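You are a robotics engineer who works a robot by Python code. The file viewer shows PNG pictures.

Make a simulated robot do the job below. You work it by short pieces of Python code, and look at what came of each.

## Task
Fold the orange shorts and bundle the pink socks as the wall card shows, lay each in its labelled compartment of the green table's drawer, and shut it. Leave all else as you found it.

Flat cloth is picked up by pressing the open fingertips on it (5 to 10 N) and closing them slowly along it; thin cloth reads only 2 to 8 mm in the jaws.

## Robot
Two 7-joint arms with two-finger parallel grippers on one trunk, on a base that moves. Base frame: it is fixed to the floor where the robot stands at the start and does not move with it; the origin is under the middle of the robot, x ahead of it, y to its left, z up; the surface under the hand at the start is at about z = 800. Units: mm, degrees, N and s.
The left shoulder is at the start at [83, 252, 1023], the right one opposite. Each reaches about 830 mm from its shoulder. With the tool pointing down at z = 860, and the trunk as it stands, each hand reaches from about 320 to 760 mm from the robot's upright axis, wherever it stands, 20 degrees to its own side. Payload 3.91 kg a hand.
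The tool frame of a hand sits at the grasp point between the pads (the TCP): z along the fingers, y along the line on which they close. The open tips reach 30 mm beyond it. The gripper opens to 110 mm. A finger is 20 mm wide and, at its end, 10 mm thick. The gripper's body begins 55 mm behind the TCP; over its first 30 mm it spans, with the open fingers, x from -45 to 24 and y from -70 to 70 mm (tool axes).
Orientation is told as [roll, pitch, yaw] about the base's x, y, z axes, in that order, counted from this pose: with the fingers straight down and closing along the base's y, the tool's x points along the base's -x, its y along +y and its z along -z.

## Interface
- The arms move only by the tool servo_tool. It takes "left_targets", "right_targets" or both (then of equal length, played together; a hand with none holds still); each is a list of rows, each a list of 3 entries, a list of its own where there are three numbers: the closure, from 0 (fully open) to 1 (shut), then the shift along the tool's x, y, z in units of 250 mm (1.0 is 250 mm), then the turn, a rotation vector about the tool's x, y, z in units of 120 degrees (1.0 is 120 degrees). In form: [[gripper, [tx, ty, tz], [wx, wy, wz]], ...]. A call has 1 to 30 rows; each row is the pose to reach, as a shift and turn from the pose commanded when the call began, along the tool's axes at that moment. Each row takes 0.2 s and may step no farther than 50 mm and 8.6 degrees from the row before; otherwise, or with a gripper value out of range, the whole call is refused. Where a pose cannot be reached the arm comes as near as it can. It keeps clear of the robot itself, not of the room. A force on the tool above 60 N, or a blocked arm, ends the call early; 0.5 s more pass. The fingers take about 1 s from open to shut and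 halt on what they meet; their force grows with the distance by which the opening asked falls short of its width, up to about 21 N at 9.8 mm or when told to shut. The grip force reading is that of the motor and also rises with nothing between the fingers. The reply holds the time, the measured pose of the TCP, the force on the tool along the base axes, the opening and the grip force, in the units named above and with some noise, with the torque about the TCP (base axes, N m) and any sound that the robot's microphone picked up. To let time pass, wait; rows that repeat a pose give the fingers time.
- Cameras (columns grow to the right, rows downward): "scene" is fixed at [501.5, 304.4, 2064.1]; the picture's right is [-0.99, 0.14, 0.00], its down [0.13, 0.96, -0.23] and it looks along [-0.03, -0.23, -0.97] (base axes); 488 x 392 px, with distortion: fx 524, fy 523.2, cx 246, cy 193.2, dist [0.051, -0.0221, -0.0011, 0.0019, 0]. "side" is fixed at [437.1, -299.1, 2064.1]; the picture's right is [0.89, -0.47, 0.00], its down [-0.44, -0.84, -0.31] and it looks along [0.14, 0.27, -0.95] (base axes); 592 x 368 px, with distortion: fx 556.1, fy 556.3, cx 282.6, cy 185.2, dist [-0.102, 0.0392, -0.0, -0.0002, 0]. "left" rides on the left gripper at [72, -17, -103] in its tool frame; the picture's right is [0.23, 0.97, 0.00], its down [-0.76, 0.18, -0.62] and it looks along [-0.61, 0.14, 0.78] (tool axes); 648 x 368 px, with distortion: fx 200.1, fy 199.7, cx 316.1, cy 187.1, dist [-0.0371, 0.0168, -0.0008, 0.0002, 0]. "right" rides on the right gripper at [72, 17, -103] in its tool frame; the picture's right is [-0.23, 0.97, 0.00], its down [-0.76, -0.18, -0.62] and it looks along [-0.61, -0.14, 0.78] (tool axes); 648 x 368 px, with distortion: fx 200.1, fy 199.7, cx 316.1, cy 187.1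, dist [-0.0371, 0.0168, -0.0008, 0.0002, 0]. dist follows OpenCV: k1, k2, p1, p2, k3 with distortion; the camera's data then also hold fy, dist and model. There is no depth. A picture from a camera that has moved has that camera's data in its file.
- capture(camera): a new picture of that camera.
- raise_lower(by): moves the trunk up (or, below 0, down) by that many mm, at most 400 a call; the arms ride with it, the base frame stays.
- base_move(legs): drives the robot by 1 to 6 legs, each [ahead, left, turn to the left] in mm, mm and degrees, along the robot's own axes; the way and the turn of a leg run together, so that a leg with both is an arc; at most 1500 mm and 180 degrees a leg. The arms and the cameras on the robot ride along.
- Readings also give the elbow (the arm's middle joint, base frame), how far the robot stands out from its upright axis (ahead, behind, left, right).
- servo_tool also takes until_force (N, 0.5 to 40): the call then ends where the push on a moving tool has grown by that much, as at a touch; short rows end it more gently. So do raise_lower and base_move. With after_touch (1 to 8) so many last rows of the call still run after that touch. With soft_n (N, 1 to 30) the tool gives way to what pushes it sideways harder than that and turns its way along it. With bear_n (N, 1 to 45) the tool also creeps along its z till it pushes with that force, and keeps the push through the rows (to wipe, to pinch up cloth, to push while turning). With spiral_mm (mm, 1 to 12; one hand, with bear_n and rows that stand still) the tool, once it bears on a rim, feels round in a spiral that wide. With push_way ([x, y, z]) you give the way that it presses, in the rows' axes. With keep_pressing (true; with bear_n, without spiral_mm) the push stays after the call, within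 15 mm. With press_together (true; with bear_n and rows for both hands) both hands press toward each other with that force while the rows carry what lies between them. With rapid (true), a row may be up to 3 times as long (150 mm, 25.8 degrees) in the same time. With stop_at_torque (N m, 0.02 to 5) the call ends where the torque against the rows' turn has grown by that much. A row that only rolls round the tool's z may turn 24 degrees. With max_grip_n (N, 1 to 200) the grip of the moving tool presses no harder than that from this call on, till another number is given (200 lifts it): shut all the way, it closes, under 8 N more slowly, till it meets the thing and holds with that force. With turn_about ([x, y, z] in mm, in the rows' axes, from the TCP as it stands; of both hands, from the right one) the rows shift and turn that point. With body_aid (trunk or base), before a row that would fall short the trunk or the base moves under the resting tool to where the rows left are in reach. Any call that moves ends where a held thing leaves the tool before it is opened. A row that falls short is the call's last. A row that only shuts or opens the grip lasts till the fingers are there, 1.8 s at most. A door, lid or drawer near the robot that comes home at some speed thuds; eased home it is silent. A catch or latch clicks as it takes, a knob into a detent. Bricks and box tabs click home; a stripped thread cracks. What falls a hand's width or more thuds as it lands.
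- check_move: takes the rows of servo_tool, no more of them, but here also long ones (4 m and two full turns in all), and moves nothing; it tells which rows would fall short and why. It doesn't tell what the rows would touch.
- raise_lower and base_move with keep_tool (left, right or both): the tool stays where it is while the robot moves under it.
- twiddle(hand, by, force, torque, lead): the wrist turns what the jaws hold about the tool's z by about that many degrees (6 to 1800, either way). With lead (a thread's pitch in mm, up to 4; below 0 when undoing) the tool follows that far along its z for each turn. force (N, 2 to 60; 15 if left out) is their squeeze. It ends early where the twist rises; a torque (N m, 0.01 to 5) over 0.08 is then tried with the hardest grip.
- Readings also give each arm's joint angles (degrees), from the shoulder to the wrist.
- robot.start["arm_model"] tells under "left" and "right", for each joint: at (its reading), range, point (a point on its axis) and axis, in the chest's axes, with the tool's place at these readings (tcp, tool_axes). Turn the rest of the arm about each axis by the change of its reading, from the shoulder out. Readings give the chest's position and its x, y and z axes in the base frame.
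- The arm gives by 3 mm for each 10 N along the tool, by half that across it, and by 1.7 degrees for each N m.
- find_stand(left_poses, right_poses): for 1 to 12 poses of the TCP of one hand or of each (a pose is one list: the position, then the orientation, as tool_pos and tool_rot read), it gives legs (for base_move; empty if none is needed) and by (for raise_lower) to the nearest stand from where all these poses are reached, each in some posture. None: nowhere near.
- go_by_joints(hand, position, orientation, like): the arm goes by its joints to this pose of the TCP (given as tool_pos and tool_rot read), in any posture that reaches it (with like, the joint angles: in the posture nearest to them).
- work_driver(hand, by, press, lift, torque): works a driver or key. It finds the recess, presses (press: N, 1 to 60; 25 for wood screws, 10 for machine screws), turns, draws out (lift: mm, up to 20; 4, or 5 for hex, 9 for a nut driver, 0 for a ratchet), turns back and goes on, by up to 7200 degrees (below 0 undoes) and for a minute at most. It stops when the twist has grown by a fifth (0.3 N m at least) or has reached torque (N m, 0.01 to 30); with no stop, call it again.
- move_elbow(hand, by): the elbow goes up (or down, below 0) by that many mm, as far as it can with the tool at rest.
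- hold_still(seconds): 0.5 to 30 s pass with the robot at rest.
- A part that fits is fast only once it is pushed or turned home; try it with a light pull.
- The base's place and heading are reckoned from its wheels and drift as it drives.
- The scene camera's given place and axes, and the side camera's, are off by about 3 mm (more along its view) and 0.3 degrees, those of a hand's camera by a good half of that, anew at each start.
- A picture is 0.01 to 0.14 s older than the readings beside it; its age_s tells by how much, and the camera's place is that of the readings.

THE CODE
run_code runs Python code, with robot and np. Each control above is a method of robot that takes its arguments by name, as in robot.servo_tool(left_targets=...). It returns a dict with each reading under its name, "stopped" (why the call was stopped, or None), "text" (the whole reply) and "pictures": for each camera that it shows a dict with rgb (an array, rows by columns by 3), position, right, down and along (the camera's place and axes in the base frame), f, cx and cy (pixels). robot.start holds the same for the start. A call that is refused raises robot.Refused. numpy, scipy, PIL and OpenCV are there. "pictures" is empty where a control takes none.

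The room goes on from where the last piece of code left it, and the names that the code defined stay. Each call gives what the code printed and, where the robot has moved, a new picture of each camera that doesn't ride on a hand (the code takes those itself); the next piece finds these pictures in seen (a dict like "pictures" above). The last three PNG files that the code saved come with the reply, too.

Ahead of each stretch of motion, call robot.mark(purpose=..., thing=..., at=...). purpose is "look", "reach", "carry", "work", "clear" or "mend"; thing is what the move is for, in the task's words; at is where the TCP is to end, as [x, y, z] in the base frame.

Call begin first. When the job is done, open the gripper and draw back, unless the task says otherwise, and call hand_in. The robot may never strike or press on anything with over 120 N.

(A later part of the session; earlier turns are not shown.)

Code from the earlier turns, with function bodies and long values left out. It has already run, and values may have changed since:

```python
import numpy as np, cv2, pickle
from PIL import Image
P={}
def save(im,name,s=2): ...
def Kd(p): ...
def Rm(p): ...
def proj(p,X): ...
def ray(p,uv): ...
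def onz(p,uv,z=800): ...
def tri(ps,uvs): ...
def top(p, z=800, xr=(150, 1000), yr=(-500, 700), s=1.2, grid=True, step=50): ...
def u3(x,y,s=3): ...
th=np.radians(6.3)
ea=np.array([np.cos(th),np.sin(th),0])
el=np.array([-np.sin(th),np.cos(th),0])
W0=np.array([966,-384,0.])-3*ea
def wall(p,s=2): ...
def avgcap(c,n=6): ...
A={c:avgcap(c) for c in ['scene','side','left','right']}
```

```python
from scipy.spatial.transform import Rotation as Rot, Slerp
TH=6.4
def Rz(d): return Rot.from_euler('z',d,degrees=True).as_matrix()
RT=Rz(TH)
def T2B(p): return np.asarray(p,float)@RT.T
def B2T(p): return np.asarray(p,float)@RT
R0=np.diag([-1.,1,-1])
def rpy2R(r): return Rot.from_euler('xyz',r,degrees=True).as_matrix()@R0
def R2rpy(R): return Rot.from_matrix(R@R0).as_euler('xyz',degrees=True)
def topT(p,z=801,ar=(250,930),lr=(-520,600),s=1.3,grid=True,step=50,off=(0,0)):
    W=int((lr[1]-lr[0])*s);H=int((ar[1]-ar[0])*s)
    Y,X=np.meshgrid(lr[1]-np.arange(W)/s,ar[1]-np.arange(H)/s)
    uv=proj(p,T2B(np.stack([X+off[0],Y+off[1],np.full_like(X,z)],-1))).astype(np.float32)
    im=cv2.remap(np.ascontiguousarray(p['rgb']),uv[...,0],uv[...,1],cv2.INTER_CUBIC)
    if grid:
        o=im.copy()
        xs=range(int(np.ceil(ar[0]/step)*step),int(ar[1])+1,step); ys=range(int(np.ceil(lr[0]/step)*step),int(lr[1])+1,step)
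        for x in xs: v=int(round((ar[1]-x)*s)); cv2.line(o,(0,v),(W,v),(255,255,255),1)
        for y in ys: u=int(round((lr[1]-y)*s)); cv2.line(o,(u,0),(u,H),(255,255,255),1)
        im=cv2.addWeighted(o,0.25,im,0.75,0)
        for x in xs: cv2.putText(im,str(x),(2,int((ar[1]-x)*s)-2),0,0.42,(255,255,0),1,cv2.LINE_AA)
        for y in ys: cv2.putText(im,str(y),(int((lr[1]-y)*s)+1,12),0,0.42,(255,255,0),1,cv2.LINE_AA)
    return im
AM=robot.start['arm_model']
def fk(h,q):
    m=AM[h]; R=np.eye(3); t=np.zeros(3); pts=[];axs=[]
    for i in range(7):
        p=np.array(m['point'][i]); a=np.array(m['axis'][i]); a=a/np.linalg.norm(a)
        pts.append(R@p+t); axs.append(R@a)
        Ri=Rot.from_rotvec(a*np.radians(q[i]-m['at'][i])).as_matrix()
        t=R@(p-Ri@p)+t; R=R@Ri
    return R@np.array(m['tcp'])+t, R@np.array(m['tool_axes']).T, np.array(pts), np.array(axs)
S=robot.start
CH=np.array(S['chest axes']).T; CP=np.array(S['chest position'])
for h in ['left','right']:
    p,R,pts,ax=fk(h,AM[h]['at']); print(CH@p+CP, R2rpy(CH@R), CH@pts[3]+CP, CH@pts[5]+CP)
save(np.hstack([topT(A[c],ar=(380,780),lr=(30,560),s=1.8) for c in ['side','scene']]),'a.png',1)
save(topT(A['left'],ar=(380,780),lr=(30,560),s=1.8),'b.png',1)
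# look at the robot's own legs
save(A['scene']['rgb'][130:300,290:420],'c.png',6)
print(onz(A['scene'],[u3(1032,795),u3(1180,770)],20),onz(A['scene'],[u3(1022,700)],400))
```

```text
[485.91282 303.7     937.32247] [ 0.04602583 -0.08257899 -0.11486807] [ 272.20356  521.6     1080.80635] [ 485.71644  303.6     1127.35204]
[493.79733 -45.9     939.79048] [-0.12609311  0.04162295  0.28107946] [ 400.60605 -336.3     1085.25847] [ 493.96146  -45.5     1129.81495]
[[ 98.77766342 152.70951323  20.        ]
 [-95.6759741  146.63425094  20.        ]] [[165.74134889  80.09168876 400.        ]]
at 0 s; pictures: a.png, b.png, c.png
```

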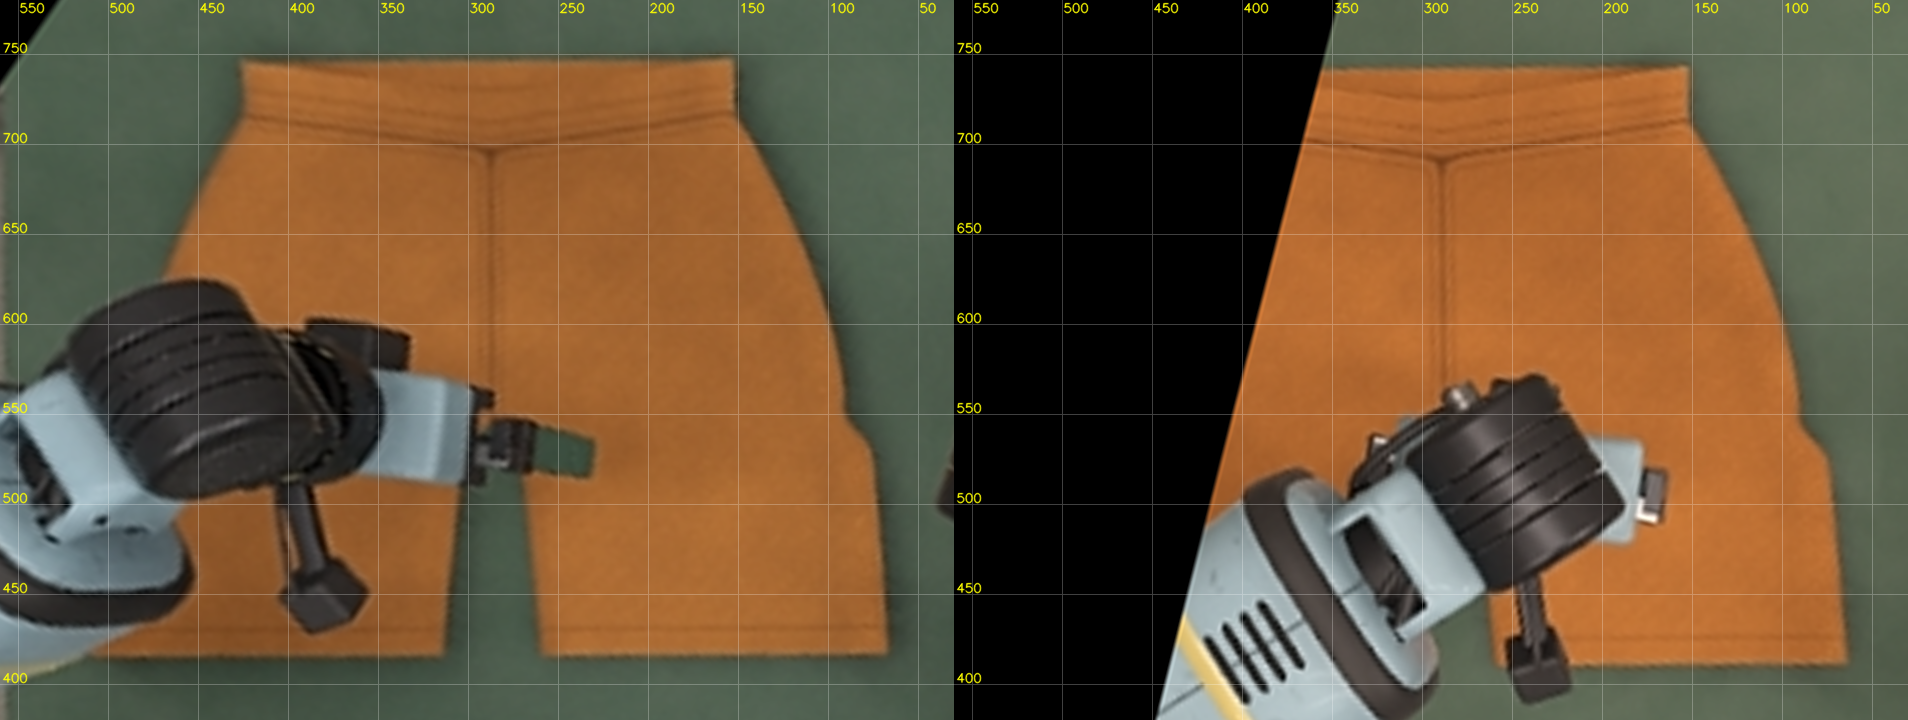

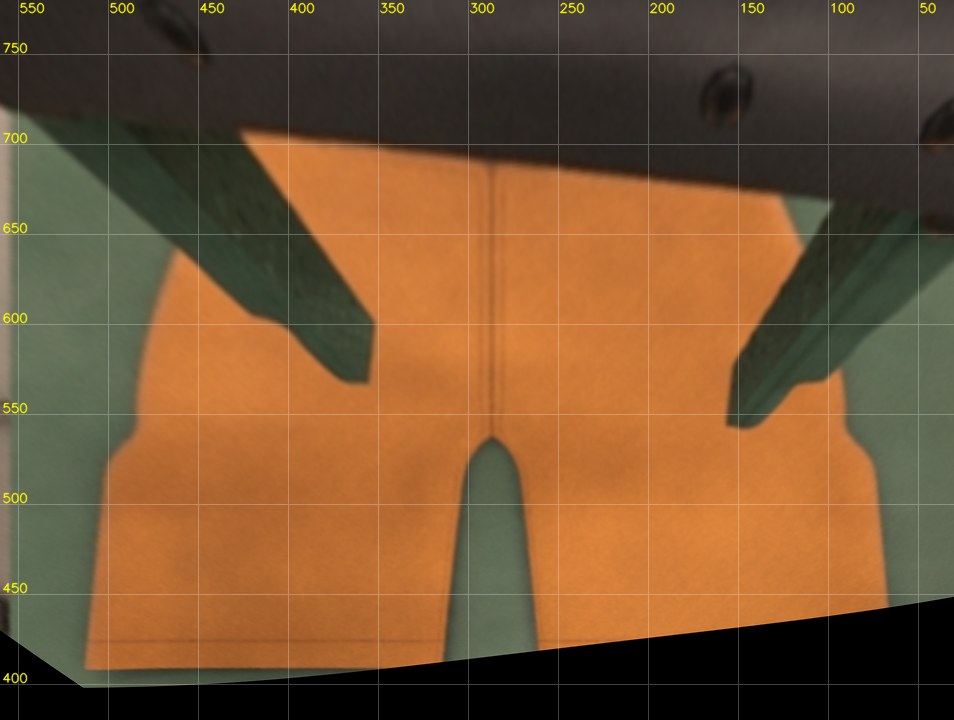

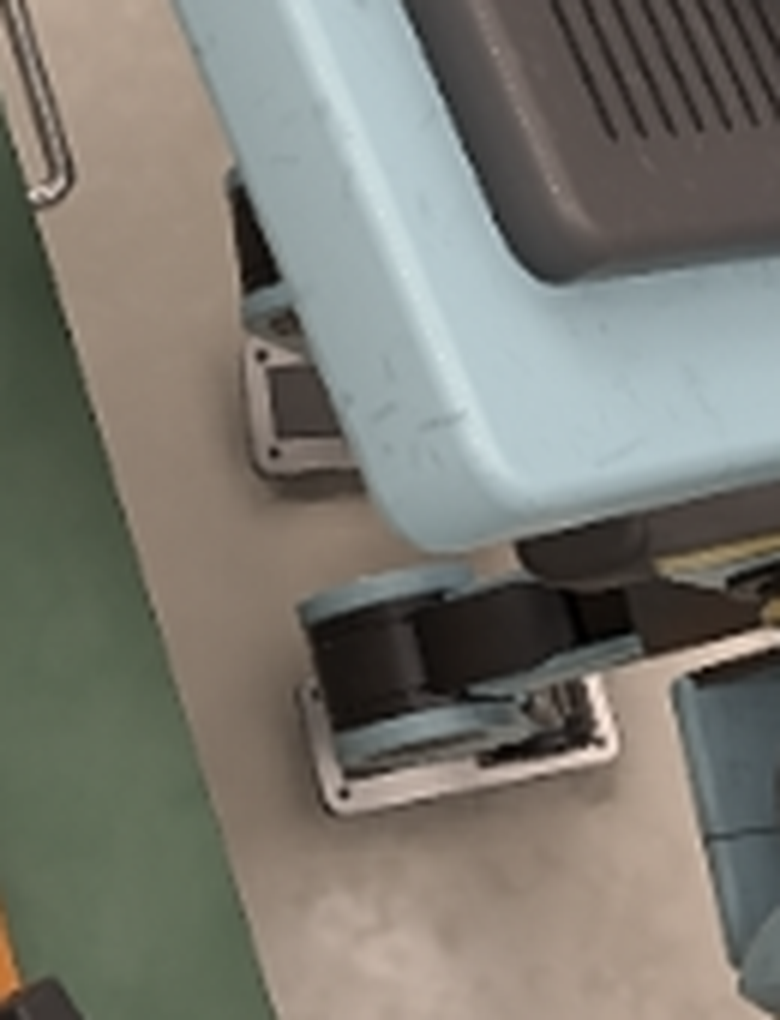

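```python
print(tri([P['scene'],P['side']],[u3(866,135),u3(548,770)]))
print(tri([P['scene'],P['side']],[u3(1080,655),u3(160,318)]))
def toolR(yaw=0,tilt=0,roll=0):
    """table frame yaw; tilt about tool y (+: wrist moves to the side away from the camera)"""
    return Rz(TH+yaw)@R0@Rot.from_euler('y',tilt,degrees=True).as_matrix()@Rot.from_euler('x',roll,degrees=True).as_matrix()
print(B2T(toolR(-90,40)[:,2]),B2T(toolR(-90,40)[:,0]))
def ik_all(h,p,R,CPb,CHb):
    """all solutions over swivel: returns list of (q, elbow, wrist) in base"""
    pc=CHb.T@(p-CPb); Rc=CHb.T@R
    out=[]
    w=pc-190*Rc[:,2]
    sh=np.array(AM[h]['point'][1]); d=np.linalg.norm(w-sh)
    return d
def stand_chest(a,l,hd,dz=0):
    Rb=Rz(TH+hd); c=T2B([a,l,0])+Rb@np.array([65,-3,1034+dz]); 
    return c,Rb@CH
def fold1(phi,r,a,t0=-15,t1=45):
    f=phi/180
    tip=np.array([a,289+r*np.cos(np.radians(phi)),802+0.85*r*np.sin(np.radians(phi))])
    R=toolR(-90,t0+(t1-t0)*f)
    return T2B(tip)-30*R[:,2],R
def segd(p1,q1,p2,q2):
    t=np.linspace(0,1,12)[:,None]
    return np.min(np.linalg.norm((p1+(q1-p1)*t)[:,None]-(p2+(q2-p2)*t)[None],axis=2))
res=[]
for asg in ['Rw','Lw']:
  for a in [20,60,100,130]:
    for l in range(0,500,40):
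      for hd in range(-40,45,10):
        c,C=stand_chest(a,l,hd); dm=0;dn=1e9;cl=1e9;fr=1e9
        for phi in [0,45,90,135,180]:
            pw,Rw=fold1(phi,122,700);ph,Rh=fold1(phi,210,455)
            d={'right':(pw,Rw),'left':(ph,Rh)} if asg=='Rw' else {'left':(pw,Rw),'right':(ph,Rh)}
            sg={}
            for h in d:
                x=ik_all(h,*d[h],c,C); dm=max(dm,x);dn=min(dn,x)
                w=d[h][0]-190*d[h][1][:,2]
                sg[h]=(c+C@np.array(AM[h]['point'][1]),w)
                fr=min(fr,(Rz(TH+hd).T@(w-T2B([a,l,0])))[0])
            cl=min(cl,segd(*sg['left'],*sg['right']))
        res.append((asg,a,l,hd,round(dm),round(dn),round(cl),round(fr)))
good=[r for r in res if r[4]<625 and r[6]>150 and r[7]>280]
good.sort(key=lambda r:r[4])
for r in good[:40]: print(r)
```

```text
(array([ 378.03945878, -108.84329236, 1303.23343189]), [array([-1.2,  0.1]), array([-1.3,  0.5])])
(array([ 309.83015819,  185.95951628, 1315.23926648]), [array([ 6.2, -0.6]), array([ 5.8, -1.5])])
[-1.83275751e-16  6.42787610e-01 -7.66044443e-01] [-2.13235309e-16  7.66044443e-01  6.42787610e-01]
at 0 s; pictures: none, as the robot has not moved
```

```python
for asg in ['Rw','Lw']:
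    g=[r for r in res if r[0]==asg and r[6]>130 and r[7]>200]
    g.sort(key=lambda r:r[4])
    for r in g[:14]: print(r)
    g=[r for r in res if r[0]==asg]
    g.sort(key=lambda r:r[4])
    print(g[:6])
```

```text
[('Rw', 130, 120, 40, 613, 351, 51, 123), ('Rw', 130, 160, 30, 625, 379, 47, 163), ('Rw', 130, 80, 40, 632, 358, 48, 148), ('Rw', 100, 120, 40, 634, 381, 50, 146), ('Rw', 130, 200, 20, 637, 347, 46, 211), ('Rw', 130, 160, 40, 643, 350, 49, 97)]
[('Lw', 130, 360, -40, 615, 349, 22, 123), ('Lw', 130, 320, -30, 627, 376, 25, 163), ('Lw', 130, 400, -40, 635, 355, 9, 149), ('Lw', 100, 360, -40, 637, 379, 26, 146), ('Lw', 130, 280, -20, 639, 350, 26, 211), ('Lw', 130, 320, -40, 645, 348, 12, 97)]
at 0 s; pictures: none, as the robot has not moved
```

```python
from scipy.interpolate import PchipInterpolator, CubicSpline
ST={'r':robot.start}
GR={'left':0.0,'right':0.0}
def upd(r):
    ST['r']=r; return r
def pose(h):
    r=ST['r']; return np.array(r[h+'_tool_pos'],float), rpy2R(r[h+'_tool_rot'])
def tipT(h):
    p,R=pose(h); return B2T(p+30*R[:,2])
def rep(r,hs=('left','right')):
    upd(r)
    print('t',r['time_s'],'stopped',r['stopped'],'base',r.get('robot x, y, heading'))
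    for h in hs:
        print(' ',h,'tipT',np.round(tipT(h),1),'rot',r[h+'_tool_rot'],'F',r[h+'_contact_force'],'w',r[h+'_gripper_width'],'gf',r[h+'_grip_force'],'q',r[h+'_joint angles'],'el',np.round(B2T(r[h+'_elbow'])))
    ex=[l for l in r['text'].split('\n') if not any(l.startswith(k) for k in ['left_','right_','time_s','trunk travel','robot x','stands out','chest '])]
    if ex: print('  ',ex)
def G(w): return float(np.clip(1-w/110,0,1))
def TP(a,l,z,R):  # fingertip point in table frame -> TCP in base
    return T2B([a,l,z])-30*R[:,2]
def rows_from(h,seq,start=None):
    p0,Rr=start if start is not None else pose(h)
    return [[float(g),[float(x) for x in Rr.T@(p-p0)/250],[float(x) for x in np.degrees(Rot.from_matrix(Rr.T@R).as_rotvec())/120]] for p,R,g in seq]
def dense(h,wps,ts=None,start=None,g0=None):
    p0,Rr=start if start is not None else pose(h)
    Ps=np.array([p0+30*Rr[:,2]]+[w[0]+30*w[1][:,2] for w in wps]); Rs=[Rr]+[w[1] for w in wps]; gs=[GR[h] if g0 is None else g0]+[w[2] for w in wps]
    if ts is None:
        d=[max(np.linalg.norm(Ps[i+1]-Ps[i])/45,np.degrees(Rot.from_matrix(Rs[i].T@Rs[i+1]).magnitude())/8,0.3) for i in range(len(wps))]
        ts=np.r_[0,np.cumsum(d)]
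    ts=np.array(ts,float); L=ts[-1]; ts=ts/L
    fp=PchipInterpolator(ts,Ps) ; sl=Slerp(ts,Rot.from_matrix(np.array(Rs)))
    def f(u):
        u=min(max(u,0),1); R=sl(u).as_matrix(); return fp(u)-30*R[:,2],R,float(np.interp(u,ts,gs))
    return f
def ease(n,k=0.5):
    u=np.arange(1,n+1)/n; return (1-k)*u+k*(3*u**2-2*u**3)
def okseq(p0,seq,mm,dg):
    pp,RR=p0
    for p,R,g in seq:
        if np.linalg.norm(p-pp)>mm or np.degrees(Rot.from_matrix(RR.T@R).magnitude())>dg: return False
        pp,RR=p,R
    return True
def plan(fs,mm=46,dg=8.0,nmin=2,k=0.5,starts=None):
    for n in range(nmin,200):
        sq={h:[f(u) for u in ease(n,k)] for h,f in fs.items()}
        if all(okseq(starts[h] if starts else pose(h),sq[h],mm,dg) for h in fs): return sq
    raise Exception('no plan')
def check(sq,starts=None):
    n=len(list(sq.values())[0]); idx=np.unique(np.linspace(0,n-1,min(n,30)).round().astype(int))
    r=robot.check_move(**{h+'_targets':rows_from(h,[sq[h][i] for i in idx]) for h in sq})
    print('check',n,'rows:',r['text'][:900]); return r
def run(sq,starts=None,**kw):
    n=len(list(sq.values())[0]); i=0; st={h:(starts[h] if starts and h in starts else pose(h)) for h in sq}
    nc=int(np.ceil(n/30)); per=int(np.ceil(n/nc))
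    while i<n:
        r=robot.servo_tool(**{h+'_targets':rows_from(h,sq[h][i:i+per],st[h]) for h in sq},**kw)
        upd(r)
        for h in sq:
            e=sq[h][min(i+per,n)-1]; st[h]=(e[0],e[1]); GR[h]=e[2]
        i+=per
        if r['stopped']: break
    rep(r,list(sq)); return r
def leg_to(a,l,hd):
    x,y,h=ST['r']['robot x, y, heading']; d=T2B([a,l,0])-np.array([x,y,0]); dth=TH+hd-h
    v=Rz(h+dth/2).T@d/np.sinc(np.radians(dth/2)/np.pi)
    return [float(v[0]),float(v[1]),float(dth)]
def hand(h,n=1):
    return avgcap(h,n)
lg=leg_to(90,215,20); print(lg)
robot.mark(purpose='reach',thing='orange shorts',at=[float(x) for x in TP(445,499,830,toolR(-90,-20))])
r=robot.base_move(legs=[lg]); rep(r); print(r['chest position'],r['stands out'])
```

```text
[112.92782765033063, 202.2541171661021, 26.599999999999998]
t 2.5 stopped None base [64.4, 225.1, 26.5]
  left tipT [441.1 667.9 907.6] rot [0.0, -0.1, 26.4] F [-0.1, 0.1, -0.6] w 110.0 gf 0.0 q [142.2, 58.9, -93.9, 109.5, 102.3, -97.5, 51.0] el [ 166.  800. 1081.]
  right tipT [568.7 342.2 909.7] rot [-0.1, 0.0, 26.8] F [0.2, 0.1, 0.1] w 110.0 gf 0.0 q [135.2, 19.8, -85.1, 96.4, -79.0, 97.4, -102.5] el [ 581.   38. 1085.]
[124.2, 254.0, 1034.2] [540.0, 320.0, 590.0, 400.0]
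at 3 s; pictures: scene, side
```

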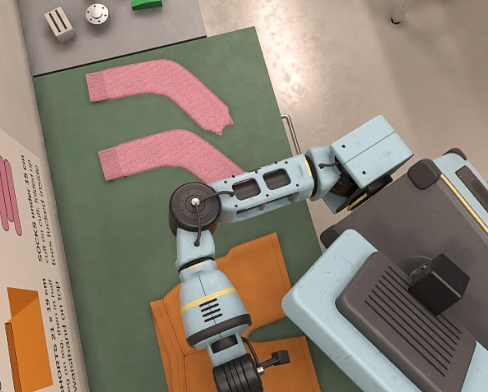

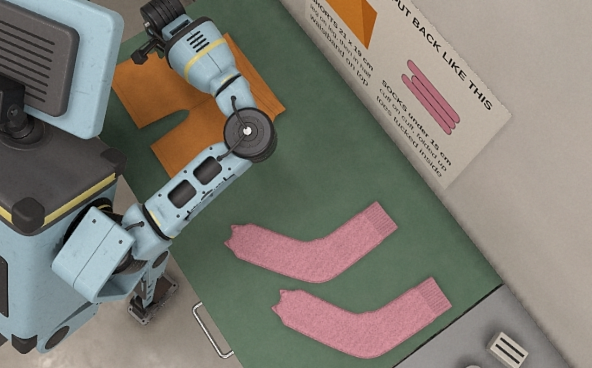

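```python
B={c:avgcap(c,4) for c in ['scene','side','left','right']}
save(np.hstack([topT(B[c],ar=(300,780),lr=(30,620),s=1.6) for c in ['left','right']]),'a.png',1)
save(np.hstack([topT(B[c],ar=(300,830),lr=(-500,50),s=1.7) for c in ['side','scene']]),'b.png',1)
save(np.vstack([B['left']['rgb'],B['right']['rgb']]),'hands.png',2)
def f1(h,phi,t0,t1,r,a,hk=0.85):
    f=phi/180
    R=toolR(-90,t0+(t1-t0)*f)
    return TP(a,289+r*np.cos(np.radians(phi)),803+hk*r*np.sin(np.radians(phi)),R),R,1.0
for (l0,l1,r0,r1) in [(-25,20,0,45),(-20,35,-5,45),(-30,10,0,45)]:
    sq={'left':[f1('left',ph,l0,l1,210,455) for ph in range(0,181,15)],'right':[f1('right',ph,r0,r1,122,700) for ph in range(0,181,15)]}
    check(sq)
```

```text
check 13 rows: left hand would fall short: row 9, 10, 11, 12, 13 (row 9: the arm would meet the robot's body; short by 27.0 mm and 2.0 degrees; no clear posture reaches the last pose from here; it does with the base 0.0 mm ahead and -200.0 to the left; with body_aid the robot looks for a place from which the rows are in reach)
check 13 rows: left hand would fall short: row 8, 9, 10, 11, 12, 13 (row 8: the arm would meet the robot's body; short by 5.0 mm and 0.0 degrees; no clear posture reaches the last pose from here; it does with the base 0.0 mm ahead and -300.0 to the left; with body_aid the robot looks for a place from which the rows are in reach)
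check 13 rows: left hand would fall short: row 10, 11, 12, 13 (row 10: the arm would meet the robot's body; short by 52.0 mm and 4.0 degrees; no clear posture reaches the last pose from here; it does with the base 0.0 mm ahead and -200.0 to the left; with body_aid the robot looks for a place from which the rows are in reach)
at 3 s; pictures: scene, side, a.png, b.png, hands.png
```

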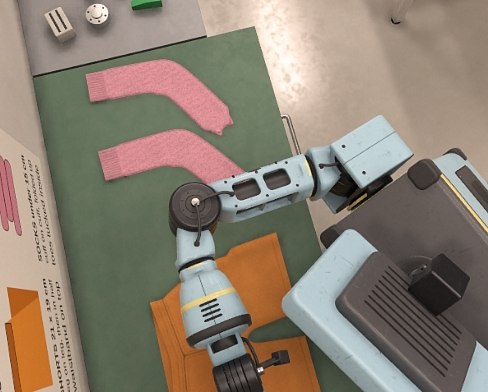

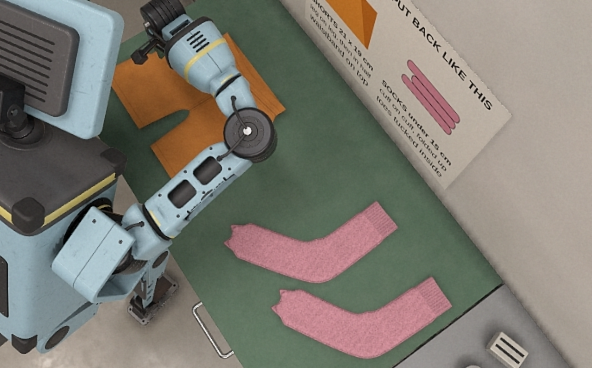

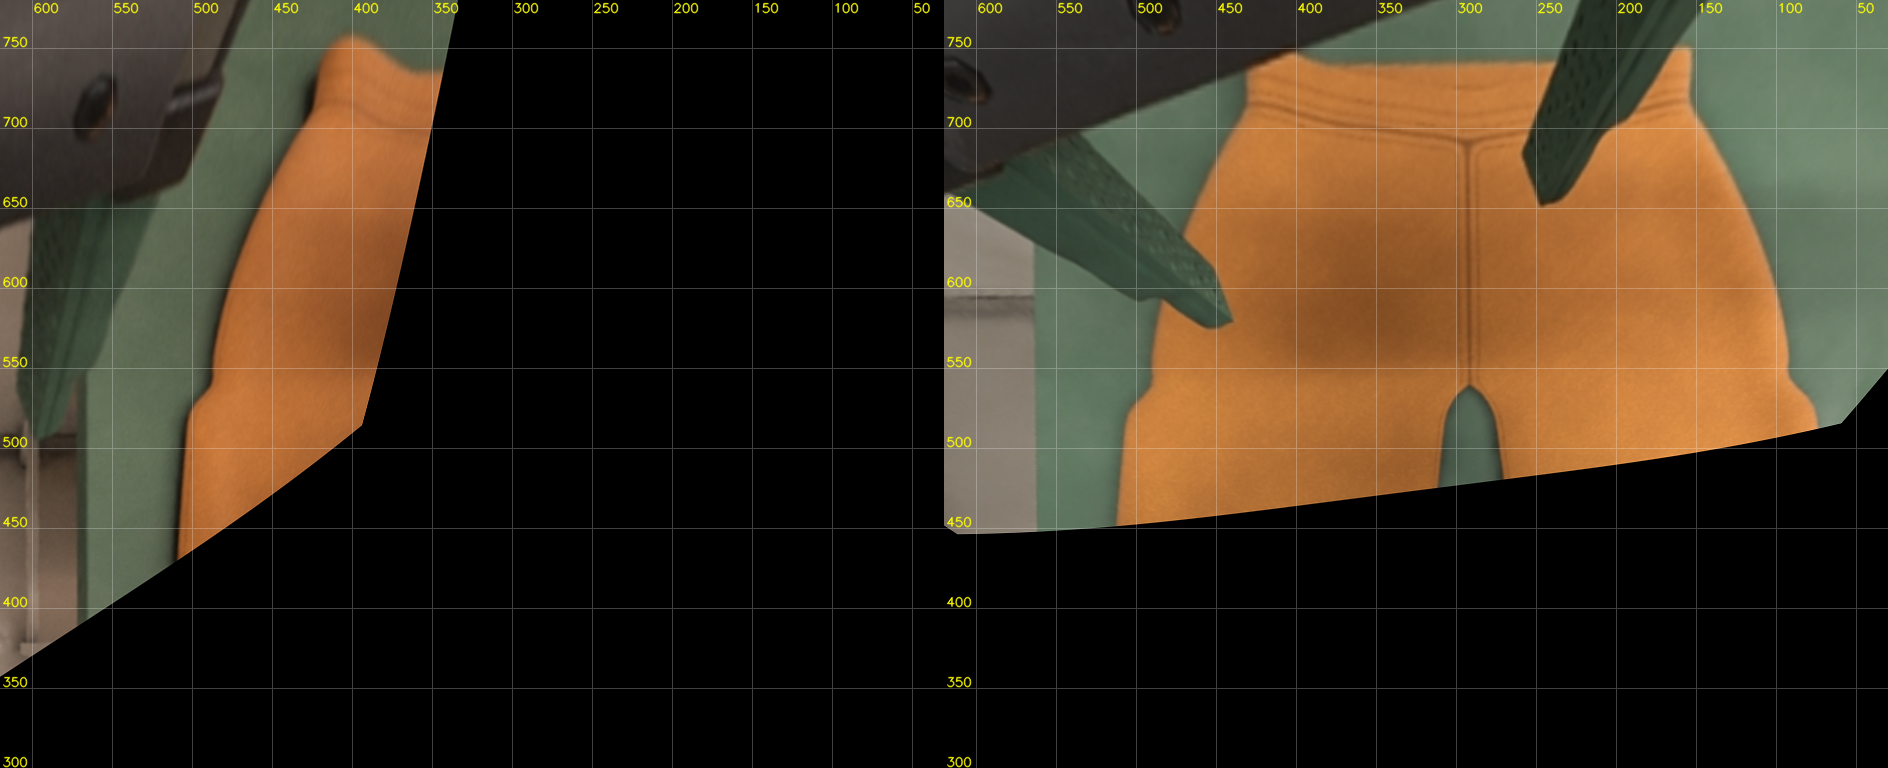

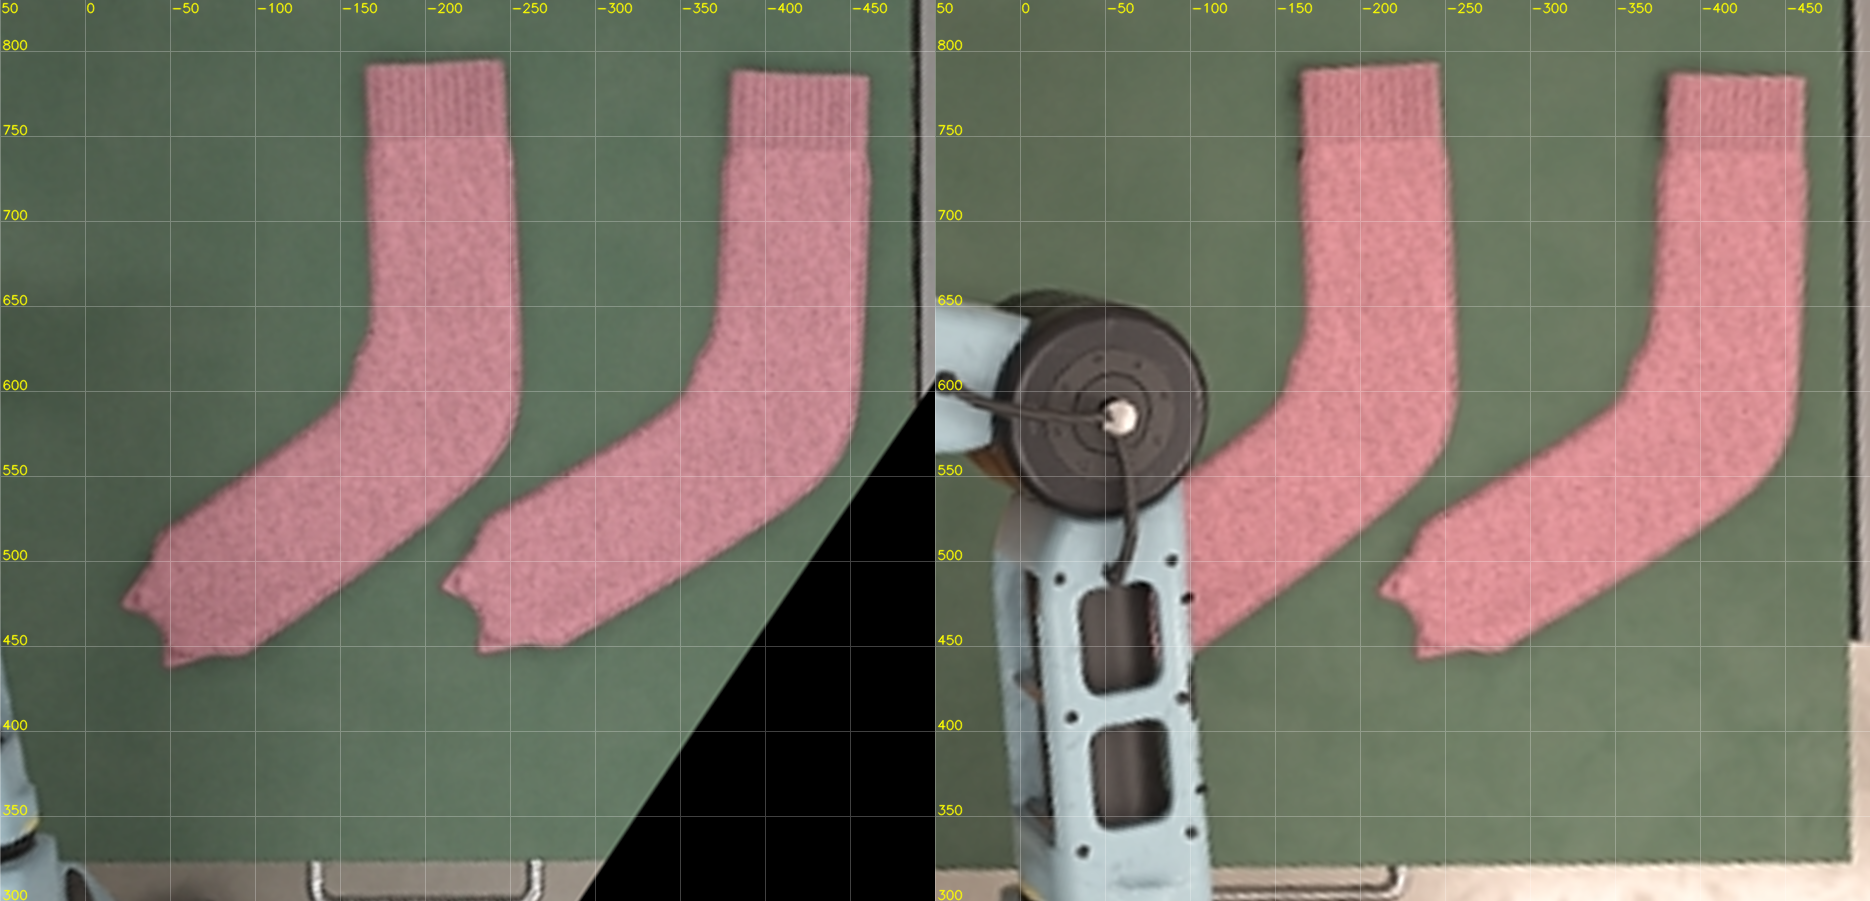

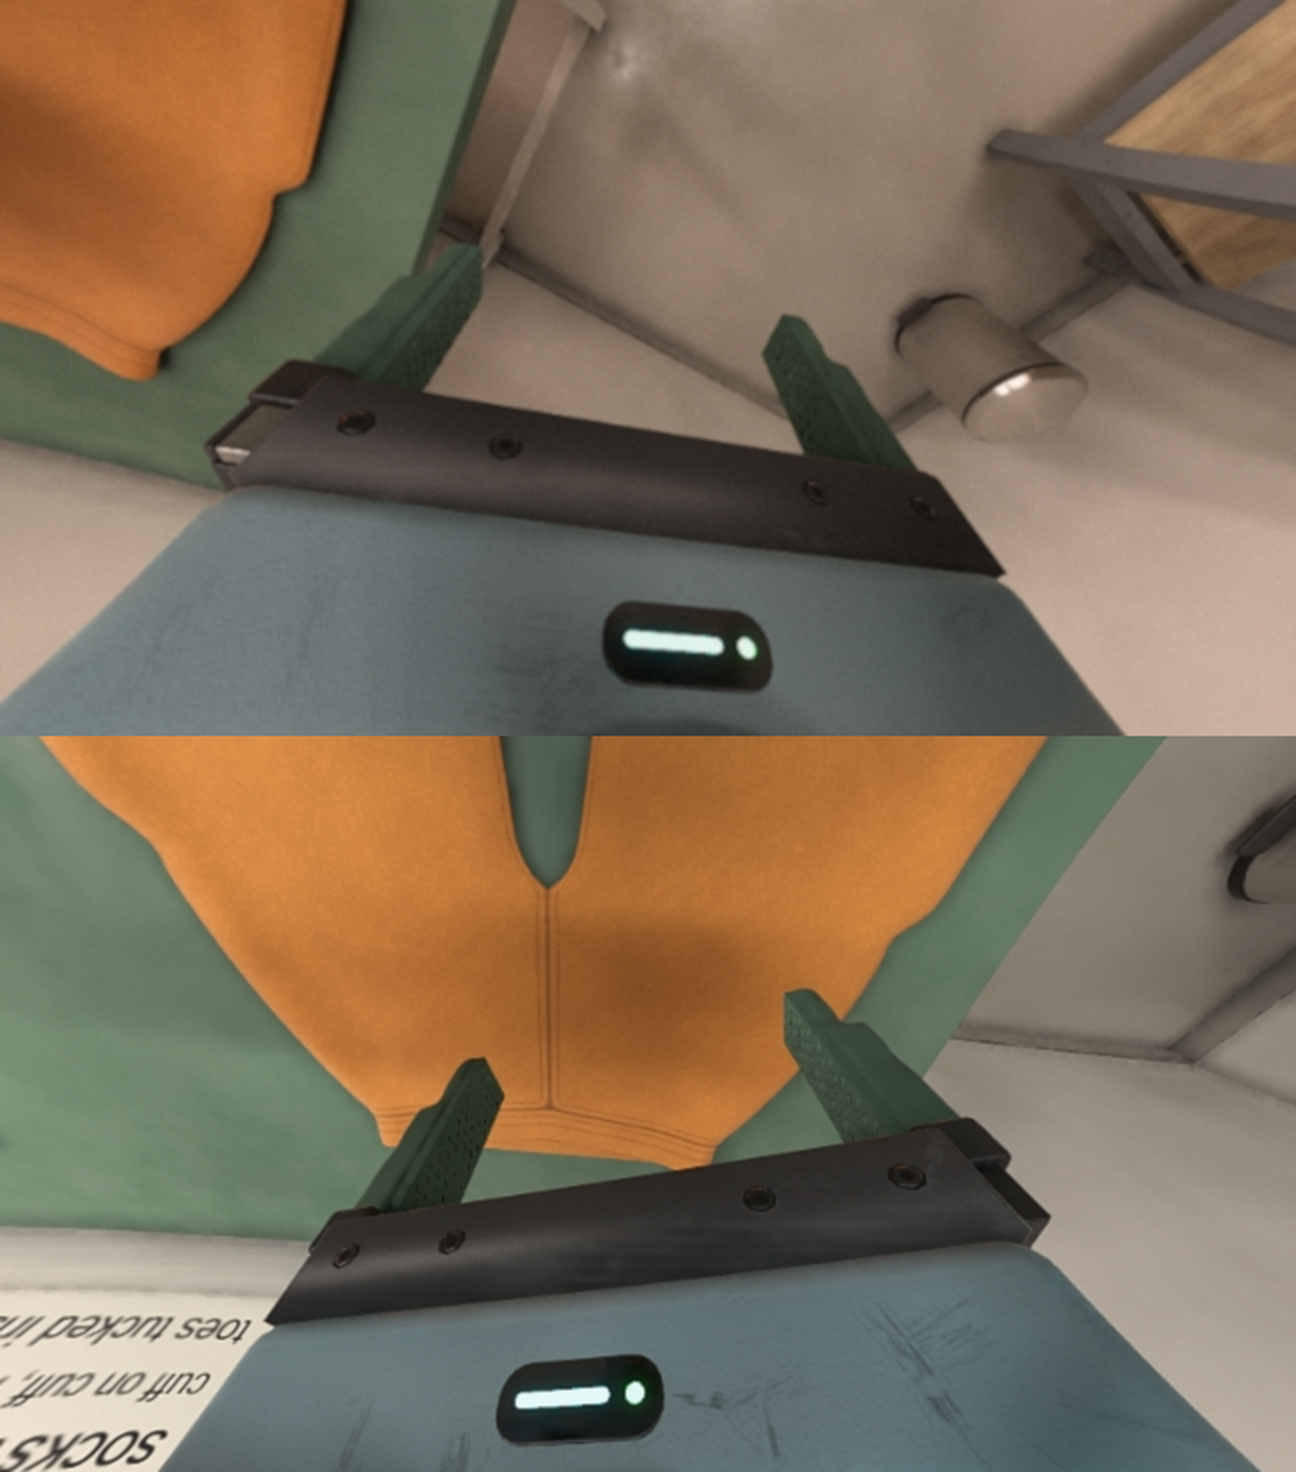

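```python
RL=toolR(-90,-18); RR=toolR(-90,0)
pl=TP(447,495,828,RL); pr=TP(703,414,832,RR)
fs={'left':dense('left',[(TP(445,560,880,toolR(-45,-10)),toolR(-45,-10),G(70)),(pl,RL,G(50))]),
    'right':dense('right',[(TP(655,390,885,toolR(-45,0)),toolR(-45,0),G(70)),(pr,RR,G(50))])}
sq=plan(fs); r=check(sq)
if 'short' not in r['text']:
    robot.mark(purpose='reach',thing='orange shorts',at=[float(x) for x in pl])
    run(sq)
    C={h:hand(h,3) for h in ['left','right']}
    save(np.vstack([C['left']['rgb'],C['right']['rgb']]),'hands.png',2)
    save(np.hstack([topT(C['left'],ar=(370,570),lr=(380,580),s=4,step=20),topT(C['right'],ar=(600,800),lr=(300,500),s=4,step=20)]),'a.png',1)
```

```text
check 18 rows: every row is in reach
t 6.7 stopped None base [64.4, 225.5, 26.5]
  left tipT [447.3 495.1 827.1] rot [0.1, -18.2, -83.8] F [0.1, 0.0, -0.2] w 51.9 gf 0.0 q [123.9, 48.8, -87.1, 119.3, 102.6, -78.3, -40.7] el [ 229.  781. 1023.]
  right tipT [702.9 414.9 831.7] rot [-0.2, 0.1, -83.6] F [-0.2, 0.1, 0.2] w 49.0 gf 0.0 q [128.8, 1.7, -93.5, 49.4, -84.4, 90.3, -22.3] el [ 559.  142. 1047.]
   ["left joints allow a turn about the tool's z of: [130.0, -230.0]", "right joints allow a turn about the tool's z of: [190.0, -150.0]"]
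at 7 s; pictures: scene, side, hands.png, a.png
```

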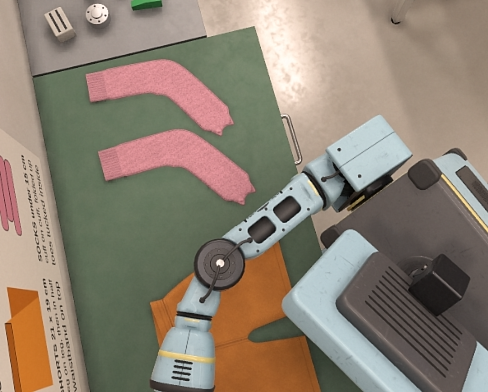

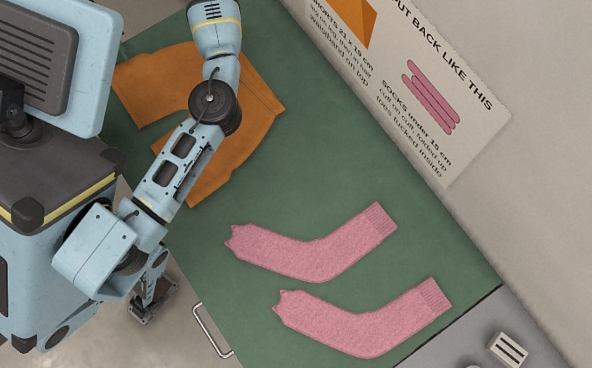

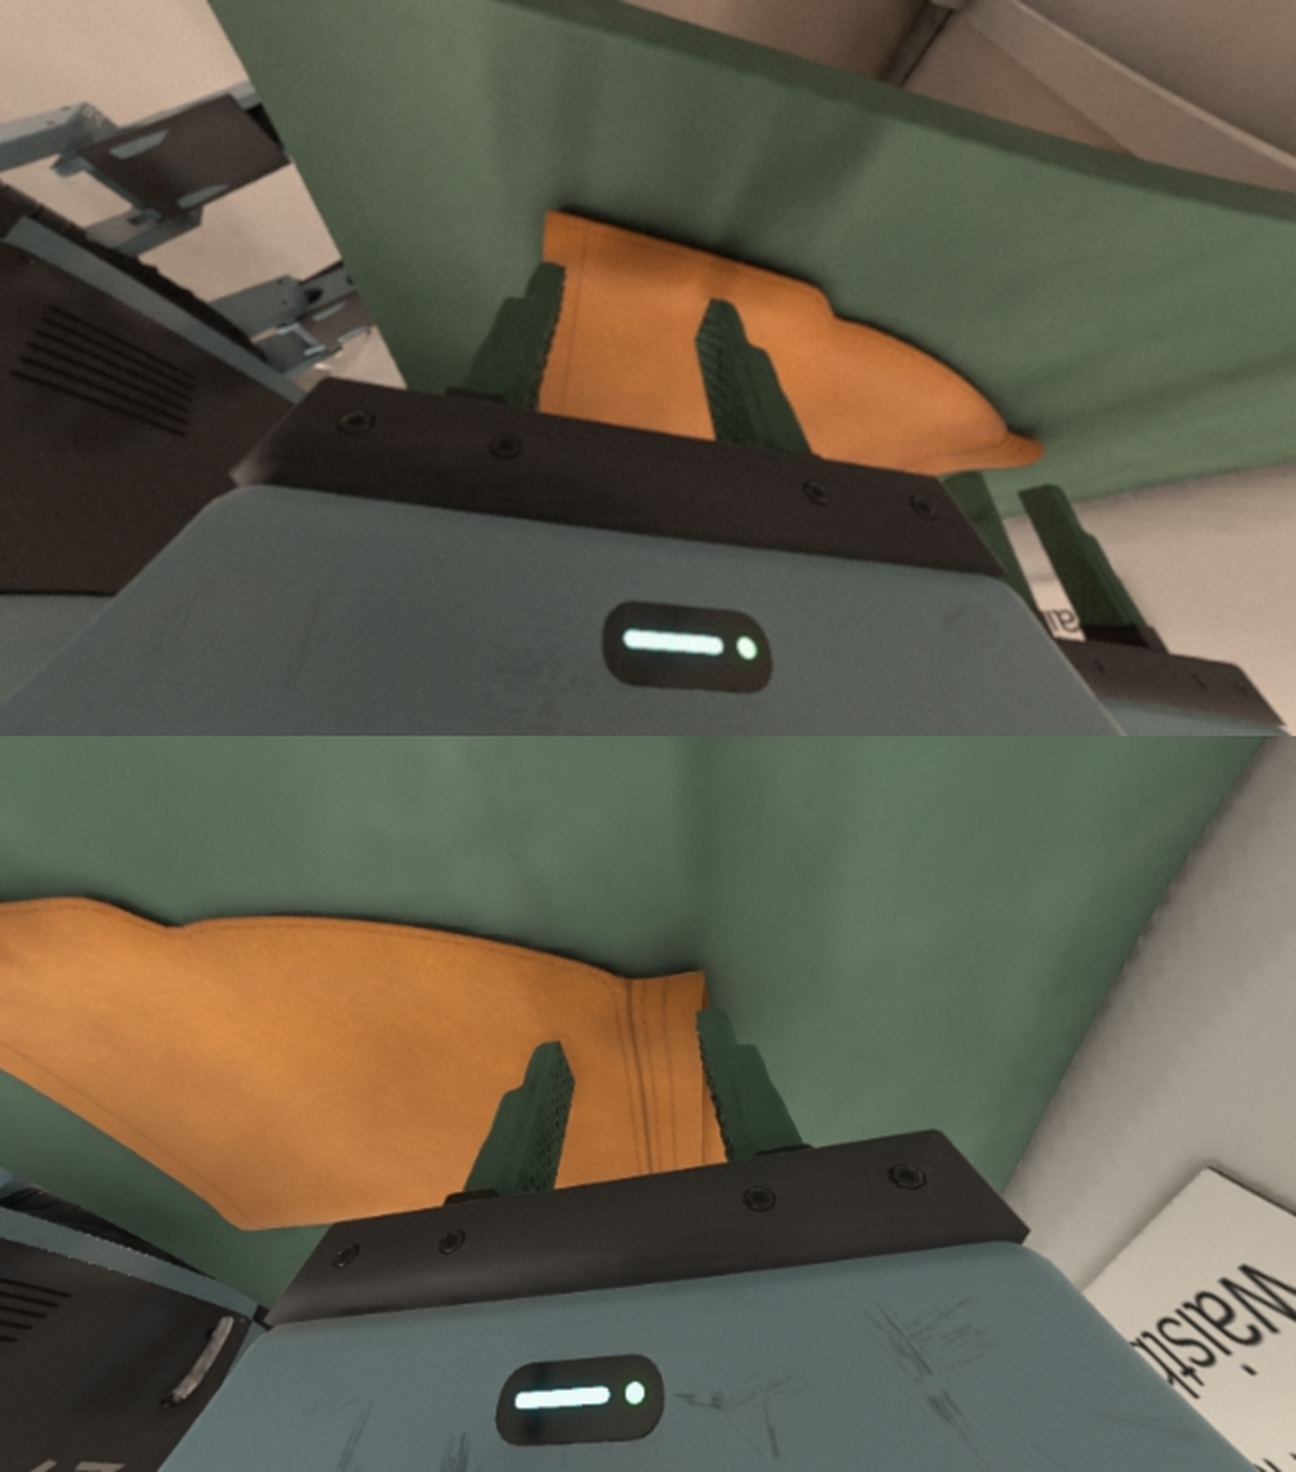

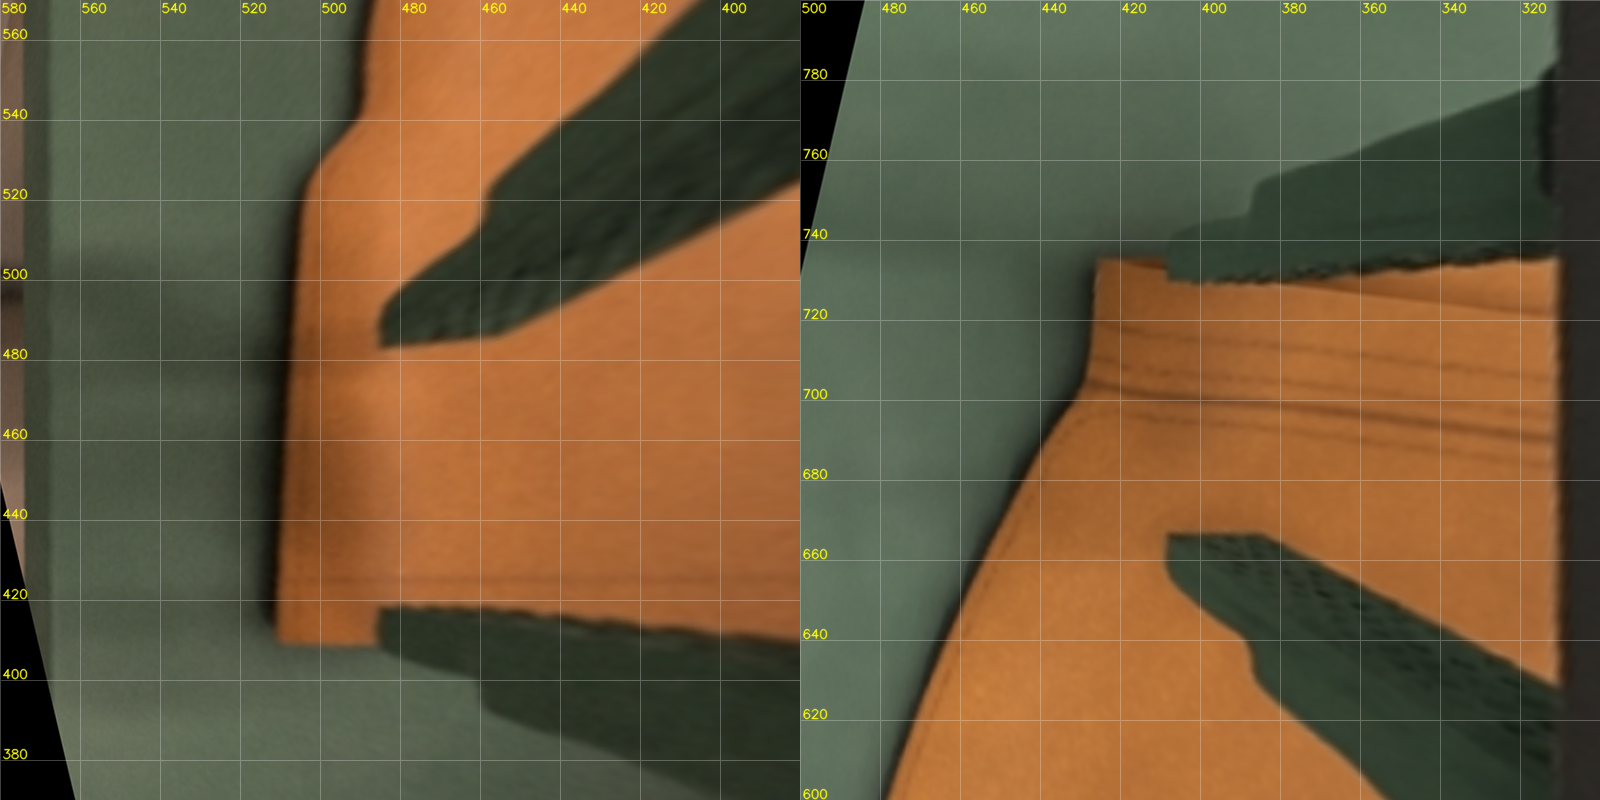

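```python
pl=TP(448,492.5,810,RL); pr=TP(699,413,807,RR)
sq=plan({'left':dense('left',[(pl,RL,G(50))]),'right':dense('right',[(pr,RR,G(50))])},mm=10)
run(sq)
still=[[G(50),[0,0,0],[0,0,0]]]*5
r=robot.servo_tool(left_targets=still,right_targets=still,bear_n=7); rep(r)
C={h:hand(h,2) for h in ['left','right']}
save(np.vstack([C['left']['rgb'],C['right']['rgb']]),'hands.png',2)
```

```text
t 8.0 stopped None base [64.5, 225.5, 26.5]
  left tipT [447.6 493.  810.7] rot [-0.1, -17.8, -83.5] F [-0.1, -0.3, -0.1] w 51.9 gf 0.1 q [124.2, 48.3, -90.0, 119.5, 101.2, -76.2, -40.3] el [ 231.  780. 1021.]
  right tipT [699.5 411.8 806.9] rot [0.2, -0.2, -83.6] F [-0.1, 0.1, 0.3] w 49.0 gf 0.1 q [127.8, 2.8, -96.2, 52.5, -84.0, 87.3, -20.6] el [ 563.  136. 1038.]
   ["left joints allow a turn about the tool's z of: [130.0, -210.0]", "right joints allow a turn about the tool's z of: [190.0, -150.0]"]
t 9.1 stopped None base [64.4, 225.5, 26.5]
  left tipT [447.6 490.1 803.2] rot [0.0, -17.8, -83.5] F [0.4, 2.4, 9.4] w 50.0 gf 0.1 q [123.2, 47.9, -90.4, 119.4, 99.9, -75.5, -39.9] el [ 233.  779. 1017.]
  right tipT [699.5 412.3 799.9] rot [0.4, 0.0, -83.6] F [0.1, -0.4, 7.3] w 49.0 gf 0.0 q [127.1, 2.8, -96.4, 52.4, -84.5, 86.6, -20.6] el [ 563.  136. 1034.]
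   ["left joints allow a turn about the tool's z of: [130.0, -210.0]", "right joints allow a turn about the tool's z of: [190.0, -150.0]"]
at 9 s; pictures: scene, side, hands.png
```

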